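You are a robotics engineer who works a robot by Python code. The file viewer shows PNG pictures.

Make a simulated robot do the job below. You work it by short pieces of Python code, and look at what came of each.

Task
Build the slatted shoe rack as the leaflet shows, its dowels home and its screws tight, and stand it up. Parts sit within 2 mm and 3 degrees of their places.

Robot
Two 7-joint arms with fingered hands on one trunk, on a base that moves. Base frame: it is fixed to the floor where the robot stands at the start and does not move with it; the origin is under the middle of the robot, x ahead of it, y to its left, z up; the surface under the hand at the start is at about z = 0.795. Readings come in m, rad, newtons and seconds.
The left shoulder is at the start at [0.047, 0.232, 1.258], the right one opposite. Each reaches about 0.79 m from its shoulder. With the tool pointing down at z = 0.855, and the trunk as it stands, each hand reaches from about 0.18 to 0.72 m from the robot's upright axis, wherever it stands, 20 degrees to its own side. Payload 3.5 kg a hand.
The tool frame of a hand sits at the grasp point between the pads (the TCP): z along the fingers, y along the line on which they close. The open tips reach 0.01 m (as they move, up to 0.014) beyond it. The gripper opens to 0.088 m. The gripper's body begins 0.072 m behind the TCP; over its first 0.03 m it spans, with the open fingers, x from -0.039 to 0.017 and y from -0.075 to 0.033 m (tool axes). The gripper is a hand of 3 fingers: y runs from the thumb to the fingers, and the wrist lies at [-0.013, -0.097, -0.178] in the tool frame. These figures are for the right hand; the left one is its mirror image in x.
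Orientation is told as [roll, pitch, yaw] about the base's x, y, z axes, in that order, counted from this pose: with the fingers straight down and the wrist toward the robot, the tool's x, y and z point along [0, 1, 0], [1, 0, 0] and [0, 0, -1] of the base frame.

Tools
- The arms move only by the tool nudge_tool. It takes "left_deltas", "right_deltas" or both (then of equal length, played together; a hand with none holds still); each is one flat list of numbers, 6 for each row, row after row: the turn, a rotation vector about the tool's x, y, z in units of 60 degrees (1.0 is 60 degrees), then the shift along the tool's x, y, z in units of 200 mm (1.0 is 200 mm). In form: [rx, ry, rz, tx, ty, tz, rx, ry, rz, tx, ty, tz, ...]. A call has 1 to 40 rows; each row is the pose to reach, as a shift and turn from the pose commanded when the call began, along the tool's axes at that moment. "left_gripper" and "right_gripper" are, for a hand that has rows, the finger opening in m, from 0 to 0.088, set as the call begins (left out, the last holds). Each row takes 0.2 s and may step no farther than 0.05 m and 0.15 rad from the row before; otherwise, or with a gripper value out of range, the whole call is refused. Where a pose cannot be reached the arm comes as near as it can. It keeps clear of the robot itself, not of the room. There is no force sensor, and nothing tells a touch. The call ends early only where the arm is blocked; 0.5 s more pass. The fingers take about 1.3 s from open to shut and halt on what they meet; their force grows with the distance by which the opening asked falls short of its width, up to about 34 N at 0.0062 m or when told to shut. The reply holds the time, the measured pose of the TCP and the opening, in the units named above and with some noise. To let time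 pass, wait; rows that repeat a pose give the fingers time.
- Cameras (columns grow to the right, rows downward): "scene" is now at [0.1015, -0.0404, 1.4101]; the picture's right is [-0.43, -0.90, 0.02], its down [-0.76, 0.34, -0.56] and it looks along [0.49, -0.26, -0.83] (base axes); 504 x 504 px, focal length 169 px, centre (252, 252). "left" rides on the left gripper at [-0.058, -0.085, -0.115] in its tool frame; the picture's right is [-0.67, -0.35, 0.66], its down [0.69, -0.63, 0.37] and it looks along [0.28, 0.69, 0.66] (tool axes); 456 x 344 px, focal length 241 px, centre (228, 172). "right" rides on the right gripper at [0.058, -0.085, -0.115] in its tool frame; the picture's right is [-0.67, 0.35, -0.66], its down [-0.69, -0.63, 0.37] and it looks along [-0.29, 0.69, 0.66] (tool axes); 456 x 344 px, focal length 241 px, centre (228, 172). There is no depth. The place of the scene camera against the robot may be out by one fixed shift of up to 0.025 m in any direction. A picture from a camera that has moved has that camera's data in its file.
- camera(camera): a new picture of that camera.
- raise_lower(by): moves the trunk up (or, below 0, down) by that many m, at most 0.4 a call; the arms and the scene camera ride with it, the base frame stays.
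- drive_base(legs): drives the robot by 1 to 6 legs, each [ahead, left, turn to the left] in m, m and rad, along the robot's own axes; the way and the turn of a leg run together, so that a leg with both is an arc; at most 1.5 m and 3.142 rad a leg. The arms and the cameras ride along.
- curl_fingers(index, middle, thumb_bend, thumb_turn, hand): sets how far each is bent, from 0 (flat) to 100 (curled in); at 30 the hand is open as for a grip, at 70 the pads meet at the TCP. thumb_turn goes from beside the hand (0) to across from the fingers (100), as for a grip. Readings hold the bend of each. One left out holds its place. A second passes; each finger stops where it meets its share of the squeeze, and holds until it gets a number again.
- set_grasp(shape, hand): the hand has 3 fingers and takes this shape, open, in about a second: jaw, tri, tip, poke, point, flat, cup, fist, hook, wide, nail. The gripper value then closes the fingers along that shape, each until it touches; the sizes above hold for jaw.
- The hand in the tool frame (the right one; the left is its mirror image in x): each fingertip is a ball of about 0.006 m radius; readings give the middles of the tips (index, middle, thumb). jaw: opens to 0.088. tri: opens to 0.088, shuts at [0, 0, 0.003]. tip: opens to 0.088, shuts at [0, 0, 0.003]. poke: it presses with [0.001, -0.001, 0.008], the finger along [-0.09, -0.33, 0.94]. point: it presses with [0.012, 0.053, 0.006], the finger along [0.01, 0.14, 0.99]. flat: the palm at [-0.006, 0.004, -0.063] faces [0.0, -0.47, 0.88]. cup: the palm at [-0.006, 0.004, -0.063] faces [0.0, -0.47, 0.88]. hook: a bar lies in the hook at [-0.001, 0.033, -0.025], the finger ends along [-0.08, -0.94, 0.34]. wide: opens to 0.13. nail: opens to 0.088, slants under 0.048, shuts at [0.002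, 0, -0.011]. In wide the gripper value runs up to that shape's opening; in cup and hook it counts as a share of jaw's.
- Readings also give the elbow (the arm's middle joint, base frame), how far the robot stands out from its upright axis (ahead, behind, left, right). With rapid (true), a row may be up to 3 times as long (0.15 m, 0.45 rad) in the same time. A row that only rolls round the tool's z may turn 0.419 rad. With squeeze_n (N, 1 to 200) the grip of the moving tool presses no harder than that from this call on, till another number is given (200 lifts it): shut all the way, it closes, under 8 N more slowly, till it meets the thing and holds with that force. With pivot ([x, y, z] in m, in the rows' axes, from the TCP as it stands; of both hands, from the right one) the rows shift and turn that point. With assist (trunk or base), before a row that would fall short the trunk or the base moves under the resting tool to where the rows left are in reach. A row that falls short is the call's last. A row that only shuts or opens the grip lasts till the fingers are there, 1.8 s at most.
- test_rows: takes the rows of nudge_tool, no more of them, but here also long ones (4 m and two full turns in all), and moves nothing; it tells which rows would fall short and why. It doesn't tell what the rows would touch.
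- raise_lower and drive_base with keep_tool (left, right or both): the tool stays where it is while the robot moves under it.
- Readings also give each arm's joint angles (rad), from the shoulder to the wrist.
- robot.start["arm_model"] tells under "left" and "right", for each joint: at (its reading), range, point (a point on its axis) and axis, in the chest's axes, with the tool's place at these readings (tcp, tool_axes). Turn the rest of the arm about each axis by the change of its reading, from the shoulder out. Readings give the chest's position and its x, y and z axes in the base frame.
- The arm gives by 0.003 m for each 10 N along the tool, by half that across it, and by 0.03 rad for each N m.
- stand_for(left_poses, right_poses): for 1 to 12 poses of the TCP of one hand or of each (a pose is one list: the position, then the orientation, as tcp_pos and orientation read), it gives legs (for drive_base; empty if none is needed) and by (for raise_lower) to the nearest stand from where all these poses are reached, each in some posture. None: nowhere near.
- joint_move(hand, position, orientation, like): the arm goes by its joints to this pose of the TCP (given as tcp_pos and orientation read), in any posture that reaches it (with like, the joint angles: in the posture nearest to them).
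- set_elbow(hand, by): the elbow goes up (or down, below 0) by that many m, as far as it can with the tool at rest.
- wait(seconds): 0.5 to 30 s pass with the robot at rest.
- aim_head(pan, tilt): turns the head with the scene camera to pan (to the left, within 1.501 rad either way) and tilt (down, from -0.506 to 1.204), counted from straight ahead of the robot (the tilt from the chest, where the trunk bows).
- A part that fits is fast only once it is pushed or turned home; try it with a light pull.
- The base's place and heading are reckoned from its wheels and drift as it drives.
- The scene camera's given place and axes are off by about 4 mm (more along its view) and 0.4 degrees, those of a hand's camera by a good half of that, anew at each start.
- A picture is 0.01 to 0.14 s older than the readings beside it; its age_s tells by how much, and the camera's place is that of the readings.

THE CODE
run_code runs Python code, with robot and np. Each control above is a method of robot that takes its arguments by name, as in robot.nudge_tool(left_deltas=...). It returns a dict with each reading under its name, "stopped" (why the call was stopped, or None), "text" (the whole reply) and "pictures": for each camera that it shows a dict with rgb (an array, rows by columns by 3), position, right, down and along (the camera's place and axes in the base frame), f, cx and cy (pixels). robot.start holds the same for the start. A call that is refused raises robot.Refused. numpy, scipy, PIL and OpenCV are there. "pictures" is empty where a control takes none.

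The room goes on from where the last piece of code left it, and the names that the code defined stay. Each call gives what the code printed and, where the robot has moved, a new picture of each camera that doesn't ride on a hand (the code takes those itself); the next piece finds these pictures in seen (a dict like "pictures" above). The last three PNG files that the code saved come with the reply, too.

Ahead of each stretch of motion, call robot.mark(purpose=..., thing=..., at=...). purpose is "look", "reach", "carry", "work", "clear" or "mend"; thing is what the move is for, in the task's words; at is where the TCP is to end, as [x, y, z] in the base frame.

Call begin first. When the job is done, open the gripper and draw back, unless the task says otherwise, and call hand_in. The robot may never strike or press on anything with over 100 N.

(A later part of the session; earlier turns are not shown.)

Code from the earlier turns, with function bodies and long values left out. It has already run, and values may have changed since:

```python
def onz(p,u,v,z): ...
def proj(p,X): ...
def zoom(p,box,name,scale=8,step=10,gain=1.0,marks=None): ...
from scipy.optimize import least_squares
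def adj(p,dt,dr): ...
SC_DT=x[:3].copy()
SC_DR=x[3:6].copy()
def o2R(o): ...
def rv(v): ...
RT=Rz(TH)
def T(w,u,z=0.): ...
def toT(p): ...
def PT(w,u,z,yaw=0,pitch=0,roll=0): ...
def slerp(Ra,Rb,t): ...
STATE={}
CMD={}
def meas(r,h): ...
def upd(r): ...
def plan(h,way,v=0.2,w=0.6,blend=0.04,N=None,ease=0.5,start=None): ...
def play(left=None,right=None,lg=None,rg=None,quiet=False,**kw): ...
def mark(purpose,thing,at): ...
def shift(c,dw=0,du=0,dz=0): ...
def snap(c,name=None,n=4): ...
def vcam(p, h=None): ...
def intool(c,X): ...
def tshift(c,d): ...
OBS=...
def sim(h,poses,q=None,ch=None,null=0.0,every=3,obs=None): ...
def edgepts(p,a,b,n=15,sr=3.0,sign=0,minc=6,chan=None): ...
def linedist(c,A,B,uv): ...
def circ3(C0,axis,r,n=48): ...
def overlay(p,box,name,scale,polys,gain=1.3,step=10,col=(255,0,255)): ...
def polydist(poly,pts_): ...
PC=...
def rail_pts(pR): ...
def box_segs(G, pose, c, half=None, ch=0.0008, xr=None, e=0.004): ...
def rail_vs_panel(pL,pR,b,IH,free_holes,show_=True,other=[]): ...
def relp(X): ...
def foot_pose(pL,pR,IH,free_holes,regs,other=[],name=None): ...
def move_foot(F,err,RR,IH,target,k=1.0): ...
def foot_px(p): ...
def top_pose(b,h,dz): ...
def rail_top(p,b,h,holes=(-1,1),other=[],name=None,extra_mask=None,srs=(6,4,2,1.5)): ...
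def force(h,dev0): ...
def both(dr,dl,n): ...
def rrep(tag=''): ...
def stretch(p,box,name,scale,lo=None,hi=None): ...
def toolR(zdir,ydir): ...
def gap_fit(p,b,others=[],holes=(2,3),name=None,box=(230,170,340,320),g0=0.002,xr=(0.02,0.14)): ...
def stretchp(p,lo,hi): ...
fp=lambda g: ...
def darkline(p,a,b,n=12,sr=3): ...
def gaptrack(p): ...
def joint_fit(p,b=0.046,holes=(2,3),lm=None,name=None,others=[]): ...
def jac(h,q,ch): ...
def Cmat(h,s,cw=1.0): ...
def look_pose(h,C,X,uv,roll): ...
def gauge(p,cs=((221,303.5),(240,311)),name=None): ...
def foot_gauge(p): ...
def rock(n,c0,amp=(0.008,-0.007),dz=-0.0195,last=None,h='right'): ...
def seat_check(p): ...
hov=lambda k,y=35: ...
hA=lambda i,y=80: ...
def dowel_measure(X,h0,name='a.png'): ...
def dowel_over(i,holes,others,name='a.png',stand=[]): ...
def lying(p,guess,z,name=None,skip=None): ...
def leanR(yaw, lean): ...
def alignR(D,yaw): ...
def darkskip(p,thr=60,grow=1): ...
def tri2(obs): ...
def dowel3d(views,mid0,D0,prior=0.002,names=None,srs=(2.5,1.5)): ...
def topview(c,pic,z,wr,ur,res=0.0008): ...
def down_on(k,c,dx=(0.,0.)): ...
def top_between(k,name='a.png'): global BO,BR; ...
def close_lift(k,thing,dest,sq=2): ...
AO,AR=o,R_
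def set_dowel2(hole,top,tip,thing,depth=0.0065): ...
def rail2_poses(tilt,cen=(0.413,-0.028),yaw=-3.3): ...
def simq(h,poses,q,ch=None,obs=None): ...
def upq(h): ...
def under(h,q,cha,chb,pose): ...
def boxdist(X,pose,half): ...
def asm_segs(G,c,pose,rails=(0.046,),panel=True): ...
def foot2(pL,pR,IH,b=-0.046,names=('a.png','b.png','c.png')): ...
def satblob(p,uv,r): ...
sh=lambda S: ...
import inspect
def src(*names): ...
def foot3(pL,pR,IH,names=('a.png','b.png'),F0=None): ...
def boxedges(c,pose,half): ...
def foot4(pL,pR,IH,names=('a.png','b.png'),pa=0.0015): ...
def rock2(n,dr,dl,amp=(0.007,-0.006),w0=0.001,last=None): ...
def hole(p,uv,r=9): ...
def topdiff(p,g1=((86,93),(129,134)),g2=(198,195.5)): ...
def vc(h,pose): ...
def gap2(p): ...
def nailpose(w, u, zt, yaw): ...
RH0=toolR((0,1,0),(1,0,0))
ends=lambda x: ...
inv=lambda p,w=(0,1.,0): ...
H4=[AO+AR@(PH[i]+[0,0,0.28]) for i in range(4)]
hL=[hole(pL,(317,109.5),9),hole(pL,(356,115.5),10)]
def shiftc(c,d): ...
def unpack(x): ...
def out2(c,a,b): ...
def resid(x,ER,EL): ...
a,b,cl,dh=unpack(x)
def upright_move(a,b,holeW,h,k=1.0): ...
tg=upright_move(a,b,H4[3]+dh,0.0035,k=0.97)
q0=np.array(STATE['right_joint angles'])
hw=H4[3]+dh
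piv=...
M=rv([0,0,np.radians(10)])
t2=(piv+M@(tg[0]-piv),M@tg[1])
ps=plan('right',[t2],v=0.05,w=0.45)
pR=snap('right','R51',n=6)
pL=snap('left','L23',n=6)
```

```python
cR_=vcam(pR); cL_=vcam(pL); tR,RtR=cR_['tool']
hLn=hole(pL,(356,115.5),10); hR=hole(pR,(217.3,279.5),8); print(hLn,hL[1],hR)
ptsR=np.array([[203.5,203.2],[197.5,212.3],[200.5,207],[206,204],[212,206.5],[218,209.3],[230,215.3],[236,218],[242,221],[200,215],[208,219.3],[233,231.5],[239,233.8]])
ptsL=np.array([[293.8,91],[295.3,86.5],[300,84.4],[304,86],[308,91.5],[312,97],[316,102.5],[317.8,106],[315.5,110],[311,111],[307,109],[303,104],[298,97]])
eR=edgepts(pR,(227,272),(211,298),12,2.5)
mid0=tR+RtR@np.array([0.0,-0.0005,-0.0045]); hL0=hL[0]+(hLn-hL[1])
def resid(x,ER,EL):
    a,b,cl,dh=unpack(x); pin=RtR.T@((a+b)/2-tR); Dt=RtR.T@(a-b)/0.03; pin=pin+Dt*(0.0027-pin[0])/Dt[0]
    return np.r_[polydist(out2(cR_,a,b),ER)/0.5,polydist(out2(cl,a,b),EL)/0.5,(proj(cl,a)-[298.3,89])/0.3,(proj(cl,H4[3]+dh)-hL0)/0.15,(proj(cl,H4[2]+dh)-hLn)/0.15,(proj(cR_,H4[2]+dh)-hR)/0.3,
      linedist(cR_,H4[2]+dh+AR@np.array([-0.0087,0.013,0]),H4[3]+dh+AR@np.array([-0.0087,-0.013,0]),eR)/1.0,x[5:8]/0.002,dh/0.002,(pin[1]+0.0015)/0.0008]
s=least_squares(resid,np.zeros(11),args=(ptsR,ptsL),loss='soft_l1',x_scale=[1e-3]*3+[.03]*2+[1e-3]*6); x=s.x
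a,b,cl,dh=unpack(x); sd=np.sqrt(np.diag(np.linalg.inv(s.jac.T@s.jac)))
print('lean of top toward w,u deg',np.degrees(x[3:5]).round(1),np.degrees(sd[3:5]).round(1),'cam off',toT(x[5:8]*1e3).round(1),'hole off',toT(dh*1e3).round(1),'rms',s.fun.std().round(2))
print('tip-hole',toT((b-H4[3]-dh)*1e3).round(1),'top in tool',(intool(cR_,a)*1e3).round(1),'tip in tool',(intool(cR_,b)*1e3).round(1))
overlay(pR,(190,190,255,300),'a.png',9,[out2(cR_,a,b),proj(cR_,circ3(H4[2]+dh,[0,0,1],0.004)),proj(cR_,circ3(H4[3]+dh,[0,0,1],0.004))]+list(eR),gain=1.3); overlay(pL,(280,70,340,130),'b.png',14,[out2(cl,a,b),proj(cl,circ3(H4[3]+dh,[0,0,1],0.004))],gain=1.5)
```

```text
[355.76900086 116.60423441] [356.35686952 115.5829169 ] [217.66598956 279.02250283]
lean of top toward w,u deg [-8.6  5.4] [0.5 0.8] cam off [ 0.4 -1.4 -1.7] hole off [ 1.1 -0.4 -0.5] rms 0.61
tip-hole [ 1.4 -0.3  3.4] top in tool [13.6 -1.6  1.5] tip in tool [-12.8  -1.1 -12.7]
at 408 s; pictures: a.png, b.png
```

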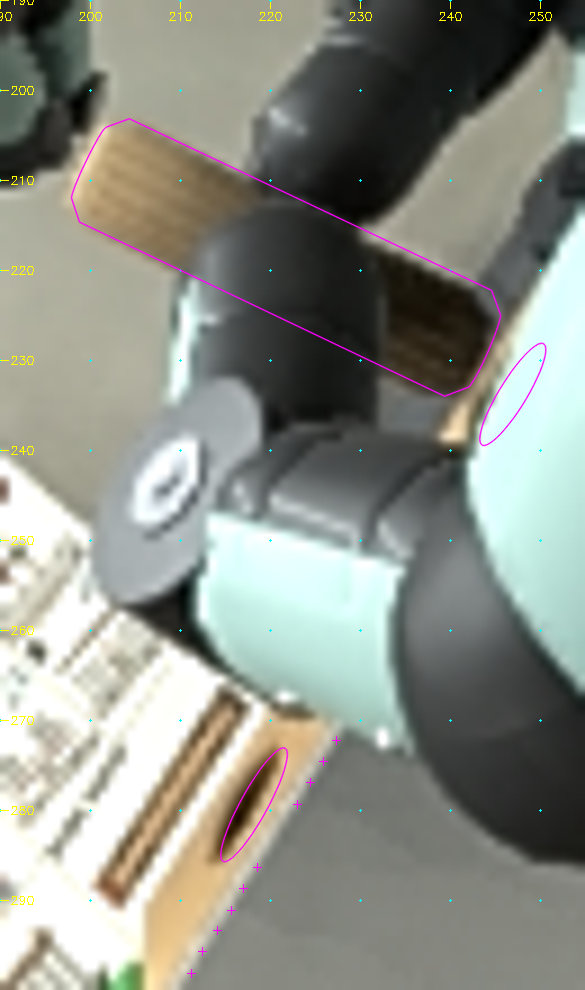

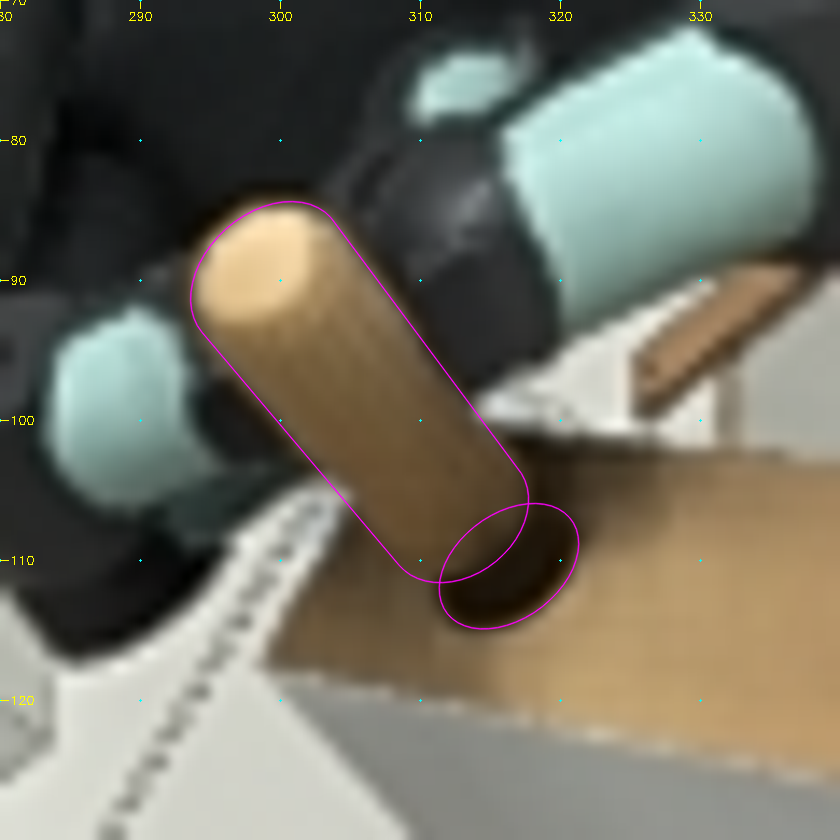

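```python
c0=CMD['right']; d0=np.array([-0.0017,0.0006]); ln=np.array([0.0026,-0.0018]); dev0=(meas(STATE,'right')[0]-c0[0])[2]
rows=[shift(c0,*d0,-0.001),shift(c0,*d0,-0.0034),shift(c0,*(d0+0.15*ln),-0.006),shift(c0,*(d0+0.6*ln),-0.008),shift(c0,*(d0+ln),-0.0098)]
mark('work','dowel (into the far rail\'s far hole)',rows[-1][0])
play(right=rows); print(STATE['right_fingertips'],'F',force('right',dev0))
pR=snap('right','R52',n=6); pL=snap('left','L24',n=6)
zoom(pR,(180,180,270,300),'a.png',8,10,1.3); cl=shiftc(vcam(pL),x[5:8]); Hh=H4[3]+dh
overlay(pL,(280,70,340,130),'b.png',14,[proj(cl,circ3(Hh,[0,0,1],0.004))]+[proj(cl,Hh+[0,0,z]) for z in(0.02,0.025,0.03)],gain=1.5)
```

```text
right t=409.1 T [0.4845 0.1948 1.1001] rpy [108.9  -2.1  39.5] dev mm [-1.5  0.6 -2.7] deg [ 0.   -0.07 -0.14] grip 0.0 elb [ 0.37 -0.24  1.07] q [ 1.35  0.69 -1.2   1.29  0.36  0.7   2.43] 
[[0.0033, 0.0027, -0.0115], [-0.0065, -0.0019, -0.0463], [0.0023, -0.0057, -0.0117]] F -5.6666666666660435
at 409 s; pictures: scene, a.png, b.png
```

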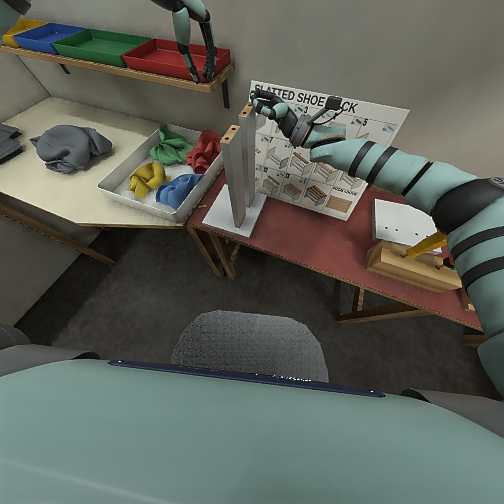

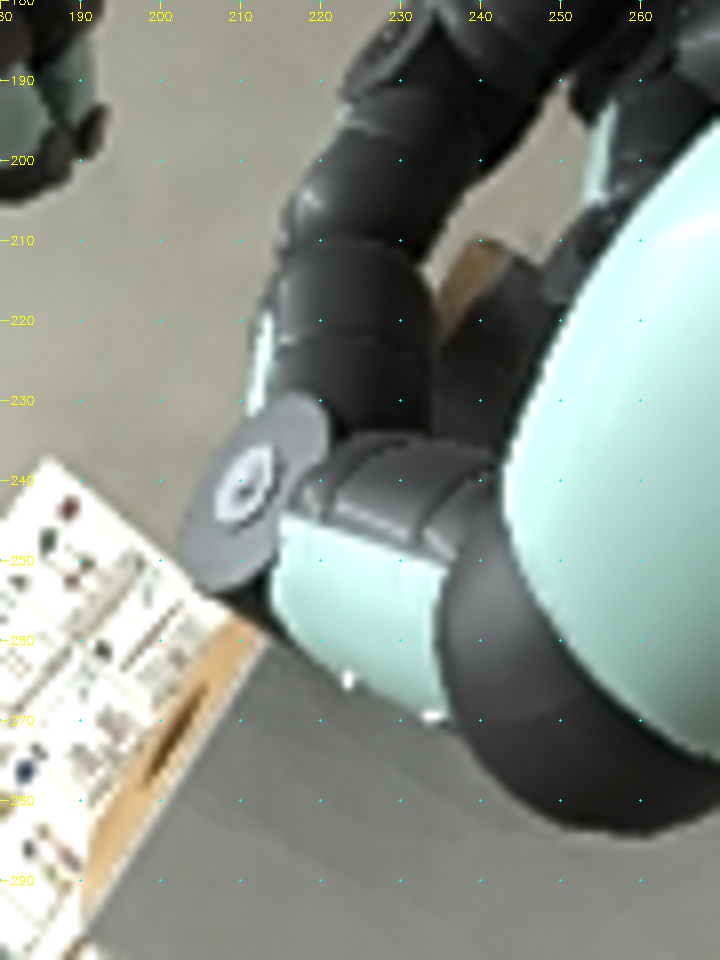

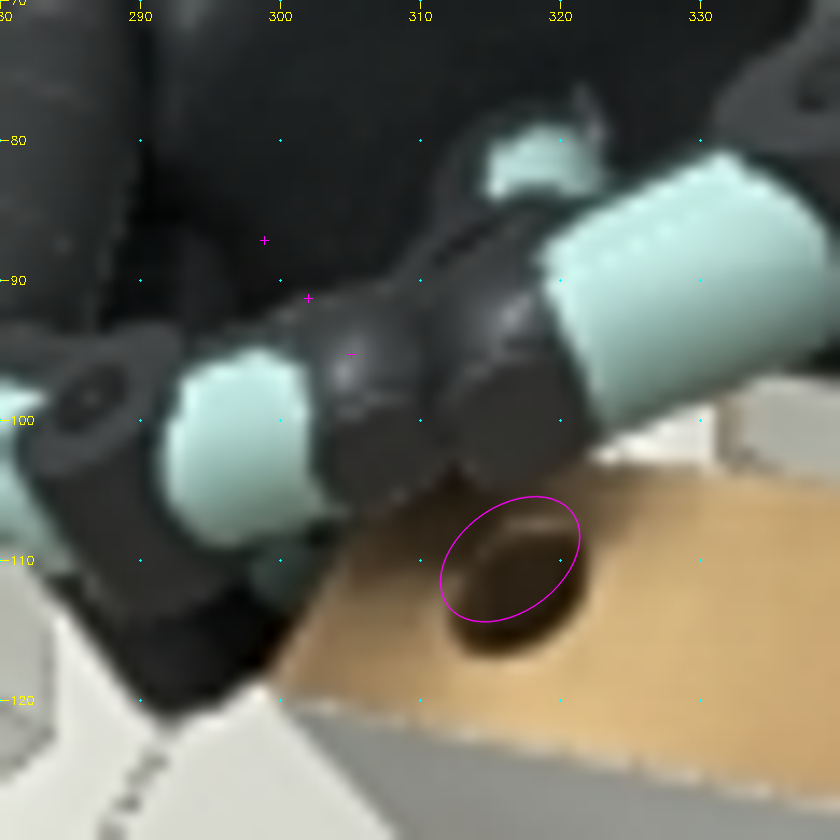

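```python
pS=snap('scene',n=6); zoom(pS,(60,90,400,330),'a.png',3,50,1.3); zoom(pL,(0,0,456,344),'b.png',2,50,1.2); zoom(pR,(0,0,456,344),'c.png',2,50,1.2)
```

```text
at 409 s; pictures: a.png, b.png, c.png
```

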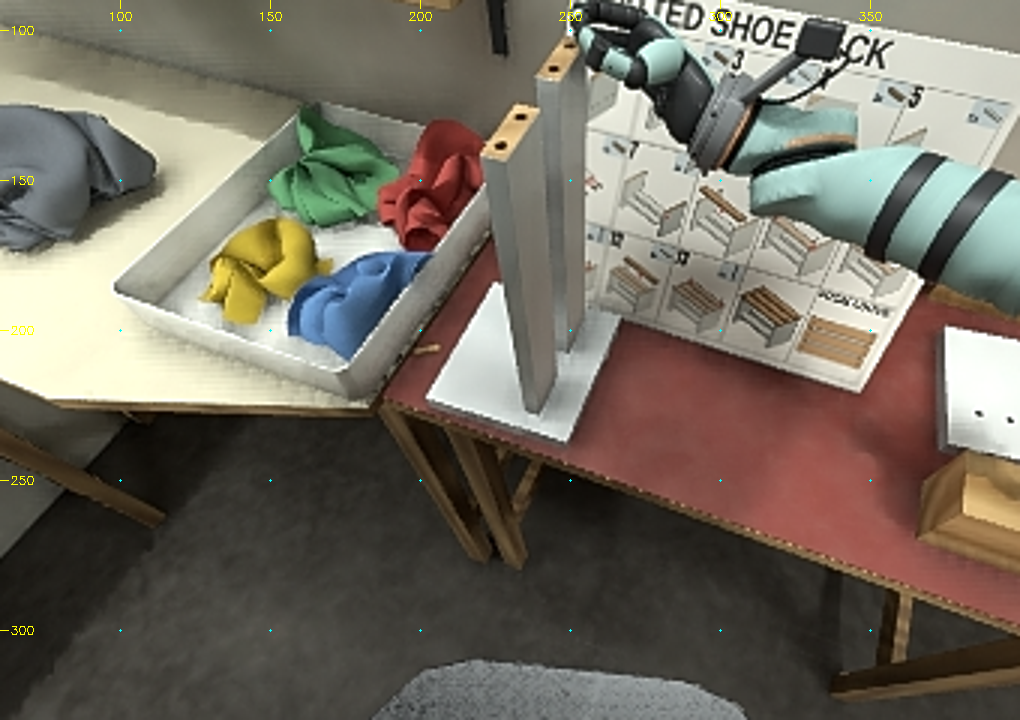

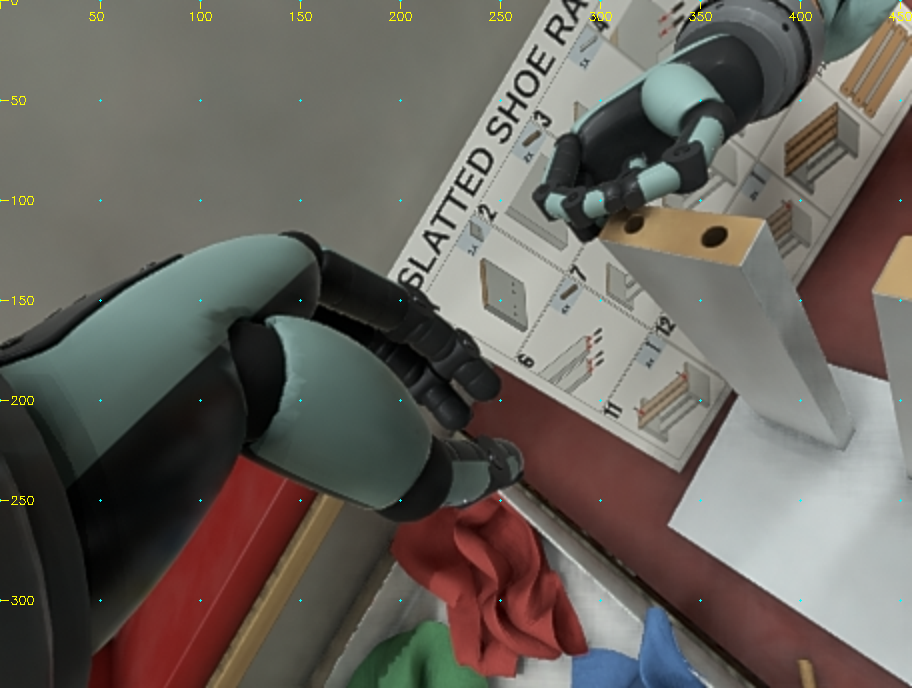

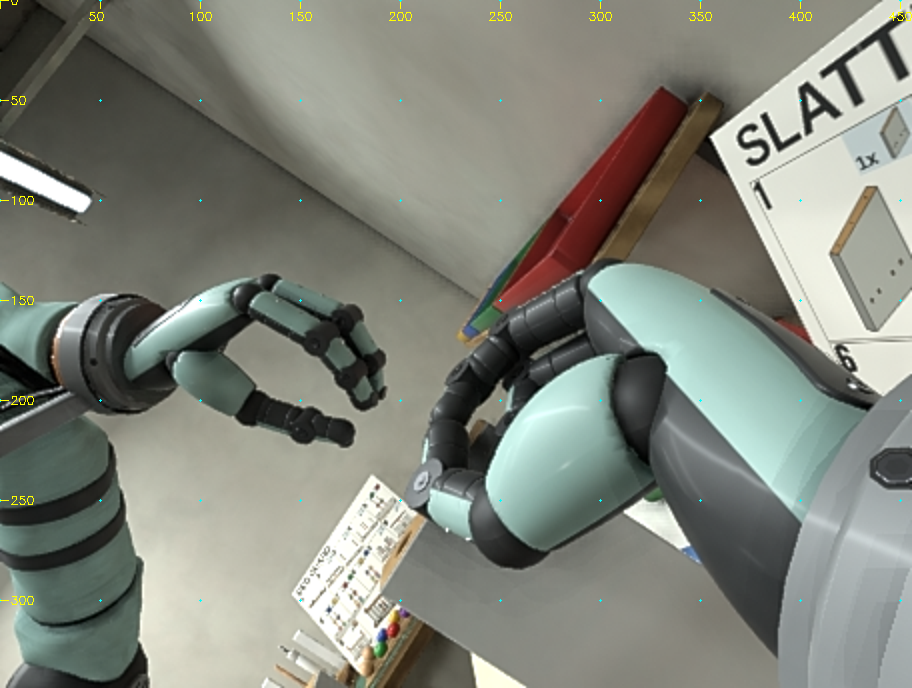

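```python
pS=snap('scene',n=8); pL=snap('left',n=6); print(STATE['clock'])
zoom(pS,(175,180,235,235),'a.png',16,10,1.3); zoom(pL,(360,290,456,344),'b.png',10,10,1.4)
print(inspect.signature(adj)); cS=adj(pS,SC_DT,SC_DR)
for uv in((198,207.5),(206,205.5)): print(toT(onz(cS,*uv,0.7995)).round(4))
cL_=vcam(pL); print(toT(onz(cL_,402,330,0.7995)).round(4),toT(onz(cL_,406,343,0.7995)).round(4))
print({k:toT(AO+AR@v).round(3) for k,v in PC.items()})
```

```text
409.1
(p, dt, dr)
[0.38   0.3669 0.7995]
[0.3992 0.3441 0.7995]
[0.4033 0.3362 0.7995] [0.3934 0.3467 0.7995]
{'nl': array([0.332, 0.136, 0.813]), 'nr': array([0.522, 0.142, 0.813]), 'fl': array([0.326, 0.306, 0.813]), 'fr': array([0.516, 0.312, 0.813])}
at 409 s; pictures: a.png, b.png
```

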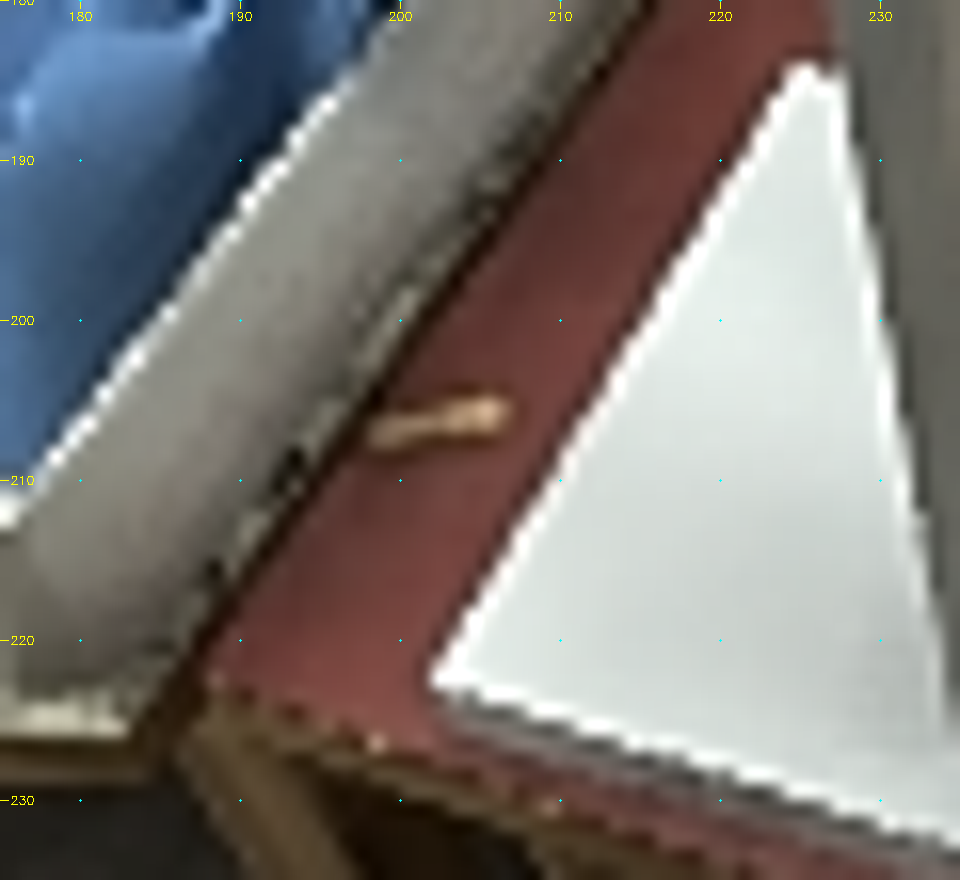

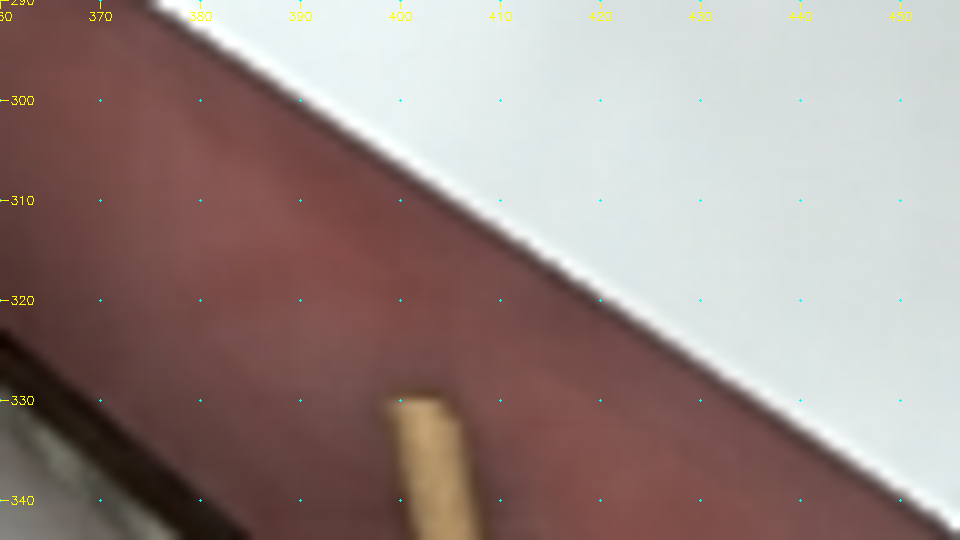

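```python
zoom(pL,(230,225,420,344),'a.png',6,10,1.5); zoom(pS,(150,140,240,235),'b.png',10,10,1.3)
```

```text
at 409 s; pictures: a.png, b.png
```

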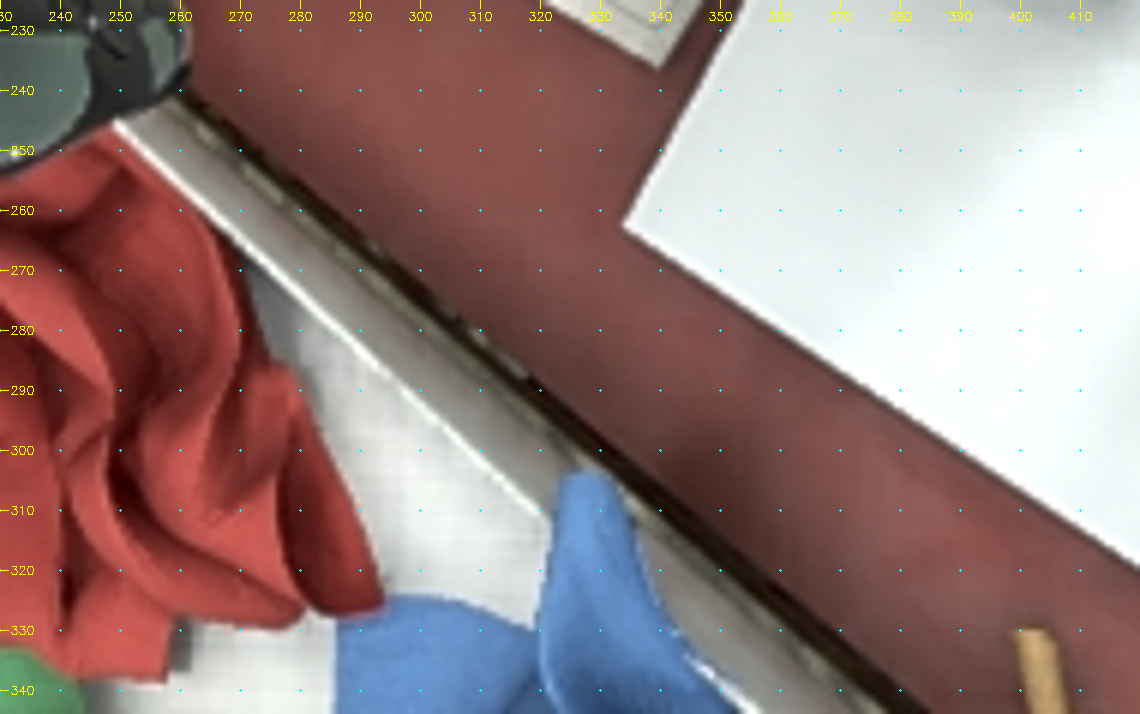

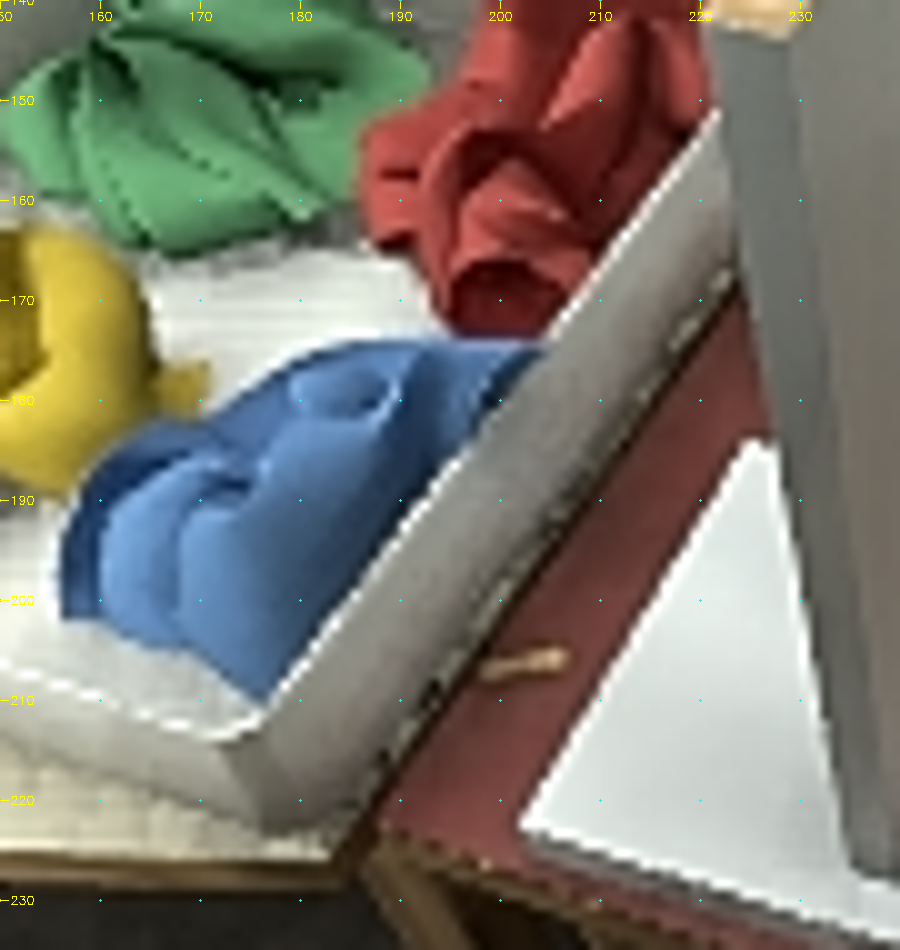

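```python
cL_=vcam(pL)
print('table edge L',[toT(onz(cL_,*uv,0.7955)).round(3) for uv in((262,241),(330,298.5),(385,344))])
print('table edge S',[toT(onz(cS,*uv,0.7955)).round(3) for uv in((224,168.5),(200,204.5),(188,222))])
for z in(0.85,0.86,0.87,0.88):
    print(z,'rim L',[toT(onz(cL_,*uv,z)).round(3)[:2] for uv in((249,245),(320,311),(356,344))],'S',[toT(onz(cS,*uv,z)).round(3)[:2] for uv in((222,151),(196,186),(176.5,211.5))])
print('panel corner L',toT(onz(cL_,333.7,262.5,0.8125)).round(3),'S',toT(onz(cS,224.5,184,0.8125)).round(3),toT(onz(cS,202,222.7,0.8125)).round(3))
print('blue flap',[toT(onz(cL_,327,303.5,z)).round(3) for z in(0.87,0.89)],[toT(onz(cS,204.5,174.5,z)).round(3) for z in(0.87,0.89)])
```

```text
table edge L [array([0.666, 0.37 , 0.796]), array([0.497, 0.369, 0.796]), array([0.411, 0.367, 0.796])]
table edge S [array([0.607, 0.374, 0.796]), array([0.398, 0.37 , 0.796]), array([0.312, 0.369, 0.795])]
0.85 rim L [array([0.651, 0.381]), array([0.484, 0.38 ]), array([0.429, 0.379])] S [array([0.637, 0.388]), array([0.43 , 0.387]), array([0.307, 0.387])]
0.86 rim L [array([0.643, 0.378]), array([0.481, 0.377]), array([0.427, 0.376])] S [array([0.624, 0.38 ]), array([0.421, 0.378]), array([0.302, 0.379])]
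0.87 rim L [array([0.636, 0.375]), array([0.478, 0.374]), array([0.426, 0.373])] S [array([0.611, 0.371]), array([0.413, 0.37 ]), array([0.296, 0.37 ])]
0.88 rim L [array([0.629, 0.372]), array([0.475, 0.371]), array([0.424, 0.371])] S [array([0.598, 0.363]), array([0.405, 0.361]), array([0.291, 0.362])]
panel corner L [0.515 0.315 0.812] S [0.511 0.321 0.812] [0.319 0.311 0.812]
blue flap [array([0.475, 0.359, 0.87 ]), array([0.47 , 0.354, 0.89 ])] [array([0.473, 0.37 , 0.87 ]), array([0.453, 0.353, 0.89 ])]
at 409 s; pictures: none, as the robot has not moved
```

```python
def Rleft(theta,phi): return rv([0,0,np.radians(phi)])@RT@o2R(np.radians([-theta,0,0]))
HO=np.array([0.42,0.02,0.872])
q0=np.array(STATE['right_joint angles']); c0=CMD['right']
RW=PT(HO[0]+0.005,HO[1]-0.005,HO[2]+0.075,60)
wayR=[shift(tshift(c0,(0,0,-0.04)),dz=0.025),(T(0.47,0.08,1.11),slerp(c0[1],RW[1],0.45)),(T(0.44,0.03,1.02),slerp(c0[1],RW[1],0.9)),RW]
psR=plan('right',wayR,v=0.2,w=0.7); print(len(psR)); qR=sim('right',psR,every=2)
DL=np.array([0.3925,0.3475])
hovL=PT(0.392,0.341,0.7955+0.009+0.035,0)
psL=plan('left',[PT(0.41,0.32,0.97,-5),hovL],v=0.2); print(len(psL)); qL=sim('left',psL,every=2,obs={k:OBS[k] for k in('rail1','rail1b','rail2')})
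for th,ph in((95,35),(95,20),(95,50)):
    RLh=Rleft(th,ph); st=PT(0.392,0.332,0.82,0)
    way=[(T(0.34,0.29,0.865),slerp(st[1],RLh,0.25)),(T(0.285,0.22,0.88),slerp(st[1],RLh,0.5)),(T(0.29,0.13,0.88),slerp(st[1],RLh,0.75)),(T(*HO),RLh)]
    ps=plan('left',way,v=0.2,w=0.7,start=st); print(th,ph,len(ps)); q=sim('left',ps,q=qL,every=3,obs={k:OBS[k] for k in('rail1','rail1b','rail2','tray')})
```

```text
17
0 [0.491 0.188 1.105] e0.000 [ 1.36  0.7  -1.21  1.26  0.35  0.73  2.45] m0.56 elb [ 0.37 -0.24  1.07] {'yellow': 0.04, 'orange': 0.069, 'rail1': 0.107, 'tray': 0.278, 'rail1b': 0.067, 'r1top': 0.061, 'rail2': 0.017, 'rail2b': -0.005, 'leaf': 0.075, 'body': 0.402}
2 [0.503 0.15  1.114] e0.000 [ 1.45  0.84 -1.31  1.28  0.24  0.81  2.5 ] m0.50 elb [ 0.38 -0.27  1.11] {'yellow': 0.066, 'orange': 0.069, 'rail1': 0.124, 'tray': 0.316, 'rail1b': 0.087, 'r1top': 0.082, 'rail2': 0.044, 'rail2b': 0.026, 'leaf': 0.072, 'body': 0.404}
4 [0.49  0.122 1.112] e0.000 [ 1.58  0.99 -1.44  1.39  0.08  0.8   2.54] m0.46 elb [ 0.37 -0.3   1.16] {'yellow': 0.106, 'orange': 0.094, 'rail1': 0.121, 'tray': 0.339, 'rail1b': 0.088, 'r1top': 0.084, 'rail2': 0.055, 'rail2b': 0.048, 'leaf': 0.095, 'body': 0.381}
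6 [0.477 0.094 1.11 ] e0.000 [ 1.74  1.11 -1.58  1.5  -0.1   0.78  2.59] m0.41 elb [ 0.36 -0.32  1.2 ] {'yellow': 0.146, 'orange': 0.132, 'rail1': 0.125, 'tray': 0.359, 'rail1b': 0.097, 'r1top': 0.093, 'rail2': 0.075, 'rail2b': 0.074, 'leaf': 0.127, 'body': 0.355}
8 [0.465 0.072 1.095] e0.000 [ 1.9   1.18 -1.73  1.61 -0.3   0.72  2.65] m0.36 elb [ 0.34 -0.33  1.24] {'yellow': 0.177, 'orange': 0.167, 'rail1': 0.13, 'tray': 0.367, 'rail1b': 0.107, 'r1top': 0.103, 'rail2': 0.092, 'rail2b': 0.091, 'leaf': 0.146, 'body': 0.326}
10 [0.455 0.055 1.065] e0.000 [ 2.07  1.2  -1.91  1.73 -0.49  0.61  2.73] m0.27 elb [ 0.33 -0.33  1.27] {'yellow': 0.197, 'orange': 0.194, 'rail1': 0.136, 'tray': 0.364, 'rail1b': 0.118, 'r1top': 0.115, 'rail2': 0.098, 'rail2b': 0.094, 'leaf': 0.159, 'body': 0.295}
12 [0.445 0.039 1.036] e0.000 [ 2.28  1.16 -2.17  1.87 -0.7   0.44  2.89] m0.11 elb [ 0.32 -0.32  1.31] {'yellow': 0.214, 'orange': 0.225, 'rail1': 0.14, 'tray': 0.362, 'rail1b': 0.118, 'r1top': 0.114, 'rail2': 0.102, 'rail2b': 0.103, 'leaf': 0.167, 'body': 0.263}
14 [0.431 0.021 0.978] e0.007 [ 2.5   0.91 -2.55  2.03 -0.62  0.05  2.98] m0.02 elb [ 0.3  -0.25  1.36] {'yellow': 0.207, 'orange': 0.247, 'rail1': 0.134, 'tray': 0.343, 'rail1b': 0.118, 'r1top': 0.129, 'rail2': 0.111, 'rail2b': 0.117, 'leaf': 0.158, 'body': 0.236}
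16 [0.425 0.015 0.947] e0.038 [ 2.49  0.82 -2.55  2.09 -0.07 -0.13  2.5 ] m0.02 elb [ 0.3  -0.22  1.36] {'yellow': 0.196, 'orange': 0.247, 'rail1': 0.133, 'tray': 0.335, 'rail1b': 0.119, 'r1top': 0.137, 'rail2': 0.115, 'rail2b': 0.124, 'leaf': 0.15, 'body': 0.228}
11
0 [0.463 0.286 1.129] e0.000 [ 1.67  1.   -0.92  1.48  2.   -1.58  0.71] m0.87 elb [0.14 0.45 1.2 ] {'rail1': 0.122, 'rail1b': 0.097, 'rail2': 0.082, 'leaf': 0.197, 'body': 0.33}
2 [0.446 0.297 1.077] e0.000 [ 1.55  1.08 -0.94  1.65  1.86 -1.48  0.81] m0.86 elb [0.12 0.47 1.17] {'rail1': 0.095, 'rail1b': 0.09, 'rail2': 0.075, 'leaf': 0.186, 'body': 0.315}
4 [0.423 0.312 1.008] e0.000 [ 1.39  1.16 -0.98  1.83  1.66 -1.36  0.97] m0.69 elb [0.09 0.49 1.15] {'rail1': 0.059, 'rail1b': 0.079, 'rail2': 0.086, 'leaf': 0.174, 'body': 0.305}
6 [0.405 0.325 0.937] e0.000 [ 1.23  1.18 -1.01  1.91  1.43 -1.26  1.07] m0.61 elb [0.07 0.5  1.11] {'rail1': 0.064, 'rail1b': 0.087, 'rail2': 0.103, 'leaf': 0.157, 'body': 0.308}
8 [0.396 0.337 0.867] e0.000 [ 1.09  1.15 -1.05  1.89  1.22 -1.15  1.12] m0.62 elb [0.06 0.5  1.08] {'rail1': 0.073, 'rail1b': 0.096, 'rail2': 0.117, 'leaf': 0.137, 'body': 0.316}
10 [0.392 0.341 0.84 ] e0.000 [ 1.03  1.13 -1.06  1.87  1.14 -1.11  1.13] m0.64 elb [0.05 0.5  1.06] {'rail1': 0.077, 'rail1b': 0.1, 'rail2': 0.123, 'leaf': 0.13, 'body': 0.318}
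95 35 16
0 [0.389 0.329 0.823] e0.000 [ 0.99  1.1  -1.06  1.87  1.07 -1.08  1.17] m0.64 elb [0.05 0.5  1.05] {'rail1': 0.071, 'rail1b': 0.097, 'rail2': 0.113, 'tray': 0.021, 'leaf': 0.12, 'body': 0.306}
3 [0.346 0.294 0.858] e0.000 [ 0.8   1.24 -0.91  2.11  0.99 -0.86  1.4 ] m0.40 elb [-0.    0.52  1.06] {'rail1': 0.082, 'rail1b': 0.093, 'rail2': 0.114, 'tray': 0.048, 'leaf': 0.17, 'body': 0.263}
6 [0.297 0.231 0.877] e0.000 [ 0.41  1.18 -0.67  2.33  0.61 -0.7   1.76] m0.18 elb [-0.07  0.51  1.01] {'rail1': 0.051, 'rail1b': 0.082, 'rail2': 0.125, 'tray': 0.085, 'leaf': 0.221, 'body': 0.194}
9 [0.291 0.148 0.88 ] e0.000 [ 0.14  0.74 -0.61  2.32  0.25 -0.59  1.86] m0.19 elb [-0.11  0.42  0.89] {'rail1': 0.026, 'rail1b': 0.065, 'rail2': 0.119, 'tray': 0.136, 'leaf': 0.228, 'body': 0.14}
12 [0.367 0.065 0.875] e0.000 [ 0.16  0.22 -0.63  1.96 -0.01 -0.34  1.84] m0.56 elb [-0.07  0.28  0.83] {'rail1': 0.015, 'rail1b': 0.046, 'rail2': 0.078, 'tray': 0.188, 'leaf': 0.156, 'body': 0.124}
15 [0.42  0.02  0.872] e0.000 [ 0.21 -0.07 -0.56  1.65 -0.16 -0.1   1.78] m0.33 elb [-0.03  0.2   0.83] {'rail1': 0.048, 'rail1b': 0.053, 'rail2': 0.082, 'tray': 0.219, 'leaf': 0.107, 'body': 0.149}
95 20 16
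0 [0.389 0.329 0.823] e0.000 [ 1.    1.1  -1.06  1.87  1.08 -1.08  1.16] m0.64 elb [0.05 0.5  1.05] {'rail1': 0.071, 'rail1b': 0.097, 'rail2': 0.113, 'tray': 0.021, 'leaf': 0.12, 'body': 0.306}
3 [0.346 0.293 0.858] e0.000 [ 0.84  1.25 -0.94  2.08  1.11 -0.83  1.28] m0.44 elb [0.   0.52 1.06] {'rail1': 0.082, 'rail1b': 0.092, 'rail2': 0.112, 'tray': 0.048, 'leaf': 0.167, 'body': 0.268}
6 [0.296 0.229 0.877] e0.000 [ 0.52  1.25 -0.75  2.27  0.87 -0.56  1.52] m0.24 elb [-0.05  0.52  1.03] {'rail1': 0.051, 'rail1b': 0.076, 'rail2': 0.119, 'tray': 0.079, 'leaf': 0.216, 'body': 0.208}
9 [0.292 0.145 0.88 ] e0.000 [ 0.28  0.88 -0.67  2.25  0.61 -0.44  1.62] m0.26 elb [-0.08  0.45  0.92] {'rail1': 0.016, 'rail1b': 0.055, 'rail2': 0.109, 'tray': 0.127, 'leaf': 0.218, 'body': 0.173}
12 [0.369 0.063 0.875] e0.000 [ 0.36  0.44 -0.73  1.89  0.5  -0.22  1.58] m0.62 elb [-0.02  0.35  0.86] {'rail1': -0.003, 'rail1b': 0.025, 'rail2': 0.071, 'tray': 0.14, 'leaf': 0.144, 'body': 0.165}
15 [0.42  0.02  0.872] e0.000 [ 0.46  0.23 -0.74  1.6   0.46 -0.01  1.54] m0.64 elb [0.02 0.3  0.85] {'rail1': 0.03, 'rail1b': 0.039, 'rail2': 0.06, 'tray': 0.157, 'leaf': 0.096, 'body': 0.189}
95 50 17
0 [0.389 0.33  0.823] e0.000 [ 0.99  1.1  -1.06  1.87  1.07 -1.08  1.18] m0.64 elb [0.05 0.5  1.05] {'rail1': 0.07, 'rail1b': 0.096, 'rail2': 0.113, 'tray': 0.021, 'leaf': 0.12, 'body': 0.305}
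3 [0.35  0.298 0.855] e0.000 [ 0.78  1.22 -0.9   2.12  0.9  -0.92  1.48] m0.39 elb [-0.    0.52  1.05] {'rail1': 0.086, 'rail1b': 0.095, 'rail2': 0.116, 'tray': 0.047, 'leaf': 0.168, 'body': 0.263}
6 [0.303 0.242 0.875] e0.000 [ 0.39  1.15 -0.67  2.36  0.48 -0.85  1.89] m0.15 elb [-0.07  0.5   1.  ] {'rail1': 0.054, 'rail1b': 0.085, 'rail2': 0.128, 'tray': 0.083, 'leaf': 0.22, 'body': 0.192}
9 [0.288 0.169 0.88 ] e0.000 [ 0.09  0.73 -0.63  2.39  0.03 -0.78  2.04] m0.12 elb [-0.12  0.41  0.89] {'rail1': 0.041, 'rail1b': 0.079, 'rail2': 0.131, 'tray': 0.135, 'leaf': 0.239, 'body': 0.126}
12 [0.341 0.087 0.877] e0.000 [ 0.01  0.18 -0.66  2.09 -0.44 -0.5   2.11] m0.42 elb [-0.11  0.26  0.83] {'rail1': 0.023, 'rail1b': 0.049, 'rail2': 0.097, 'tray': 0.191, 'leaf': 0.189, 'body': 0.083}
15 [0.414 0.025 0.872] e0.014 [-0.04 -0.38 -0.44  1.65 -0.95  0.01  2.1 ] m0.02 elb [-0.07  0.1   0.85] {'rail1': 0.058, 'rail1b': 0.071, 'rail2': 0.093, 'tray': 0.253, 'leaf': 0.122, 'body': 0.115}
16 [0.42  0.02  0.872] e0.037 [-0.04 -0.38 -0.41  1.61 -0.83  0.05  1.93] m0.02 elb [-0.07  0.1   0.85] {'rail1': 0.063, 'rail1b': 0.074, 'rail2': 0.095, 'tray': 0.258, 'leaf': 0.117, 'body': 0.118}
at 409 s; pictures: none, as the robot has not moved
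```

```python
HO=np.array([0.41,0.02,0.872]); RW=PT(HO[0]+0.004,HO[1]-0.008,HO[2]+0.075,60)
Rm1=rv([0,0,np.radians(22)])@RH0
wayR=[shift(tshift(c0,(0,0,-0.035)),dz=0.025),(T(0.475,0.11,1.12),Rm1),(T(0.45,0.07,1.07),RT@o2R(np.radians([50,0,12]))),(T(0.425,0.03,1.0),RT@o2R(np.radians([15,0,30]))),RW]
psR=plan('right',wayR,v=0.2,w=0.7); print(len(psR)); qR=sim('right',psR,q=q0,every=2,obs={k:OBS[k] for k in('yellow','orange','rail1b','rail2','rail2b')})
RLh=Rleft(95,27); st=PT(0.392,0.332,0.82,0)
wayL=lambda st:[(T(0.345,0.295,0.865),slerp(st[1],RLh,0.2)),(T(0.285,0.22,0.88),slerp(st[1],RLh,0.45)),(T(0.283,0.11,0.88),slerp(st[1],RLh,0.75)),(T(0.35,0.035,0.875),slerp(st[1],RLh,0.92)),(T(*HO),RLh)]
ps=plan('left',wayL(st),v=0.22,w=0.7,start=st); print(len(ps)); q=sim('left',ps,q=qL,every=1,obs={k:OBS[k] for k in('rail1','rail1b','tray')})
```

```text
20
0 [0.491 0.188 1.106] e0.000 [ 1.36  0.7  -1.21  1.26  0.35  0.73  2.45] m0.55 elb [ 0.37 -0.24  1.08] {'yellow': 0.04, 'orange': 0.069, 'rail1b': 0.067, 'rail2': 0.018, 'rail2b': -0.004, 'leaf': 0.075, 'body': 0.402}
2 [0.495 0.147 1.118] e0.000 [ 1.35  0.91 -1.19  1.5   0.42  0.5   2.48] m0.53 elb [ 0.37 -0.3   1.1 ] {'yellow': 0.052, 'orange': 0.044, 'rail1b': 0.081, 'rail2': 0.042, 'rail2b': 0.028, 'leaf': 0.1, 'body': 0.377}
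4 [0.477 0.114 1.116] e0.000 [ 1.32  1.12 -1.13  1.83  0.54  0.07  2.5 ] m0.50 elb [ 0.35 -0.35  1.12] {'yellow': 0.075, 'orange': 0.051, 'rail1b': 0.084, 'rail2': 0.059, 'rail2b': 0.057, 'leaf': 0.136, 'body': 0.323}
6 [0.465 0.094 1.1  ] e0.000 [ 1.55  1.27 -1.37  1.99  0.63 -0.17  2.55] m0.45 elb [ 0.34 -0.37  1.18] {'yellow': 0.123, 'orange': 0.109, 'rail1b': 0.089, 'rail2': 0.071, 'rail2b': 0.074, 'leaf': 0.155, 'body': 0.288}
8 [0.455 0.078 1.08 ] e0.000 [ 1.89  1.31 -1.7   2.1   0.82 -0.37  2.49] m0.42 elb [ 0.33 -0.36  1.24] {'yellow': 0.168, 'orange': 0.163, 'rail1b': 0.097, 'rail2': 0.085, 'rail2b': 0.091, 'leaf': 0.162, 'body': 0.258}
10 [0.444 0.061 1.054] e0.000 [ 2.14  1.27 -1.95  2.14  1.03 -0.47  2.27] m0.38 elb [ 0.32 -0.35  1.28] {'yellow': 0.195, 'orange': 0.2, 'rail1b': 0.109, 'rail2': 0.102, 'rail2b': 0.11, 'leaf': 0.164, 'body': 0.242}
12 [0.434 0.045 1.025] e0.000 [ 2.28  1.19 -2.13  2.14  1.2  -0.49  1.98] m0.38 elb [ 0.31 -0.32  1.31] {'yellow': 0.208, 'orange': 0.222, 'rail1b': 0.121, 'rail2': 0.117, 'rail2b': 0.119, 'leaf': 0.163, 'body': 0.236}
14 [0.425 0.029 0.996] e0.000 [ 2.34  1.11 -2.23  2.15  1.25 -0.52  1.75] m0.34 elb [ 0.31 -0.3   1.32] {'yellow': 0.211, 'orange': 0.233, 'rail1b': 0.128, 'rail2': 0.119, 'rail2b': 0.124, 'leaf': 0.161, 'body': 0.229}
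16 [0.419 0.02  0.97 ] e0.000 [ 2.32  1.08 -2.28  2.15  1.18 -0.44  1.5 ] m0.29 elb [ 0.32 -0.29  1.32] {'yellow': 0.197, 'orange': 0.223, 'rail1b': 0.122, 'rail2': 0.118, 'rail2b': 0.126, 'leaf': 0.16, 'body': 0.221}
18 [0.415 0.013 0.95 ] e0.000 [ 2.3   1.05 -2.32  2.14  1.11 -0.36  1.3 ] m0.24 elb [ 0.32 -0.29  1.32] {'yellow': 0.186, 'orange': 0.217, 'rail1b': 0.12, 'rail2': 0.119, 'rail2b': 0.13, 'leaf': 0.16, 'body': 0.217}
19 [0.414 0.012 0.947] e0.000 [ 2.3   1.04 -2.33  2.14  1.1  -0.35  1.28] m0.24 elb [ 0.32 -0.28  1.32] {'yellow': 0.184, 'orange': 0.216, 'rail1b': 0.119, 'rail2': 0.12, 'rail2b': 0.13, 'leaf': 0.16, 'body': 0.217}
15
0 [0.388 0.329 0.824] e0.000 [ 0.99  1.1  -1.06  1.88  1.08 -1.08  1.17] m0.64 elb [0.05 0.5  1.05] {'rail1': 0.071, 'rail1b': 0.097, 'tray': 0.022, 'leaf': 0.121, 'body': 0.305}
1 [0.376 0.32  0.835] e0.000 [ 0.96  1.15 -1.02  1.94  1.09 -1.04  1.21] m0.57 elb [0.04 0.51 1.06] {'rail1': 0.079, 'rail1b': 0.105, 'tray': 0.03, 'leaf': 0.135, 'body': 0.299}
2 [0.357 0.304 0.852] e0.000 [ 0.9   1.21 -0.97  2.05  1.08 -0.95  1.29] m0.47 elb [0.02 0.51 1.06] {'rail1': 0.093, 'rail1b': 0.096, 'tray': 0.045, 'leaf': 0.157, 'body': 0.277}
3 [0.338 0.284 0.865] e0.000 [ 0.81  1.26 -0.91  2.14  1.03 -0.86  1.39] m0.37 elb [-0.01  0.52  1.06] {'rail1': 0.075, 'rail1b': 0.087, 'tray': 0.057, 'leaf': 0.178, 'body': 0.254}
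4 [0.318 0.261 0.872] e0.000 [ 0.69  1.28 -0.84  2.23  0.93 -0.78  1.51] m0.28 elb [-0.03  0.52  1.05] {'rail1': 0.06, 'rail1b': 0.08, 'tray': 0.069, 'leaf': 0.197, 'body': 0.228}
5 [0.299 0.236 0.876] e0.000 [ 0.56  1.25 -0.77  2.31  0.8  -0.72  1.63] m0.21 elb [-0.05  0.52  1.03] {'rail1': 0.052, 'rail1b': 0.076, 'tray': 0.084, 'leaf': 0.215, 'body': 0.203}
6 [0.288 0.208 0.879] e0.000 [ 0.43  1.17 -0.71  2.35  0.66 -0.68  1.73] m0.16 elb [-0.06  0.51  1.  ] {'rail1': 0.043, 'rail1b': 0.073, 'tray': 0.1, 'leaf': 0.226, 'body': 0.183}
7 [0.284 0.179 0.88 ] e0.000 [ 0.33  1.03 -0.67  2.36  0.55 -0.66  1.78] m0.16 elb [-0.07  0.48  0.96] {'rail1': 0.032, 'rail1b': 0.068, 'tray': 0.117, 'leaf': 0.23, 'body': 0.167}
8 [0.284 0.148 0.88 ] e0.000 [ 0.25  0.88 -0.67  2.34  0.43 -0.61  1.8 ] m0.17 elb [-0.09  0.45  0.92] {'rail1': 0.028, 'rail1b': 0.067, 'tray': 0.136, 'leaf': 0.23, 'body': 0.154}
9 [0.288 0.117 0.88 ] e0.000 [ 0.19  0.71 -0.68  2.29  0.33 -0.55  1.8 ] m0.22 elb [-0.09  0.41  0.89] {'rail1': 0.029, 'rail1b': 0.067, 'tray': 0.158, 'leaf': 0.225, 'body': 0.134}
10 [0.308 0.083 0.878] e0.000 [ 0.17  0.52 -0.7   2.18  0.23 -0.46  1.78] m0.33 elb [-0.09  0.36  0.86] {'rail1': 0.035, 'rail1b': 0.065, 'tray': 0.18, 'leaf': 0.206, 'body': 0.115}
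11 [0.338 0.05  0.876] e0.000 [ 0.19  0.34 -0.7   2.02  0.15 -0.34  1.77] m0.49 elb [-0.07  0.31  0.84] {'rail1': 0.034, 'rail1b': 0.067, 'tray': 0.189, 'leaf': 0.177, 'body': 0.115}
12 [0.375 0.029 0.874] e0.000 [ 0.24  0.2  -0.68  1.84  0.11 -0.2   1.75] m0.60 elb [-0.04  0.28  0.83] {'rail1': 0.034, 'rail1b': 0.054, 'tray': 0.194, 'leaf': 0.142, 'body': 0.134}
13 [0.401 0.022 0.872] e0.000 [ 0.29  0.13 -0.66  1.71  0.09 -0.12  1.74] m0.53 elb [-0.02  0.26  0.83] {'rail1': 0.038, 'rail1b': 0.048, 'tray': 0.192, 'leaf': 0.118, 'body': 0.153}
14 [0.41  0.02  0.872] e0.000 [ 0.31  0.1  -0.65  1.67  0.09 -0.08  1.74] m0.51 elb [-0.02  0.26  0.83] {'rail1': 0.042, 'rail1b': 0.047, 'tray': 0.192, 'leaf': 0.109, 'body': 0.16}
at 409 s; pictures: none, as the robot has not moved
```

```python
mark('mend','fallen dowel (fetch it from beside panel A)',PT(0.392,0.341,0.8045)[0])
psL=plan('left',[PT(0.41,0.32,0.97,-5),hovL],N=16)
play(left=psL+[psL[-1]]*(len(psR)-len(psL)),right=psR,lg=0.04,rg=0.03)
upd(robot.set_grasp(shape='tri',hand='right'))
pL=snap('left','L25',n=6); zoom(pL,(0,0,456,344),'a.png',2,50,1.2); zoom(pL,(190,160,330,300),'b.png',7,10,1.5); print(STATE['left_fingertips'])
```

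```text
left t=413.5 T [0.3913 0.3411 0.8392] rpy [-0.1  0.2  0.2] dev mm [-0.7  0.1 -0.3] deg [-0.06  0.17  0.16] grip 0.0394 elb [0.05 0.5  1.07] q [ 1.02  1.13 -1.04  1.88  1.15 -1.12  1.13] 
right t=413.5 T [0.4127 0.0126 0.9465] rpy [ 0.   0.2 60. ] dev mm [-1.3  0.6 -0.5] deg [-0.2   0.11  0.03] grip 0.0302 elb [ 0.32 -0.3   1.3 ] q [ 2.23  1.09 -2.22  2.15  1.21 -0.44  1.18] 
[[-0.0071, 0.0253, 0.003], [0.0072, 0.0262, 0.0037], [0.0001, -0.0271, 0.0021]]
at 417 s; pictures: scene, a.png, b.png
```

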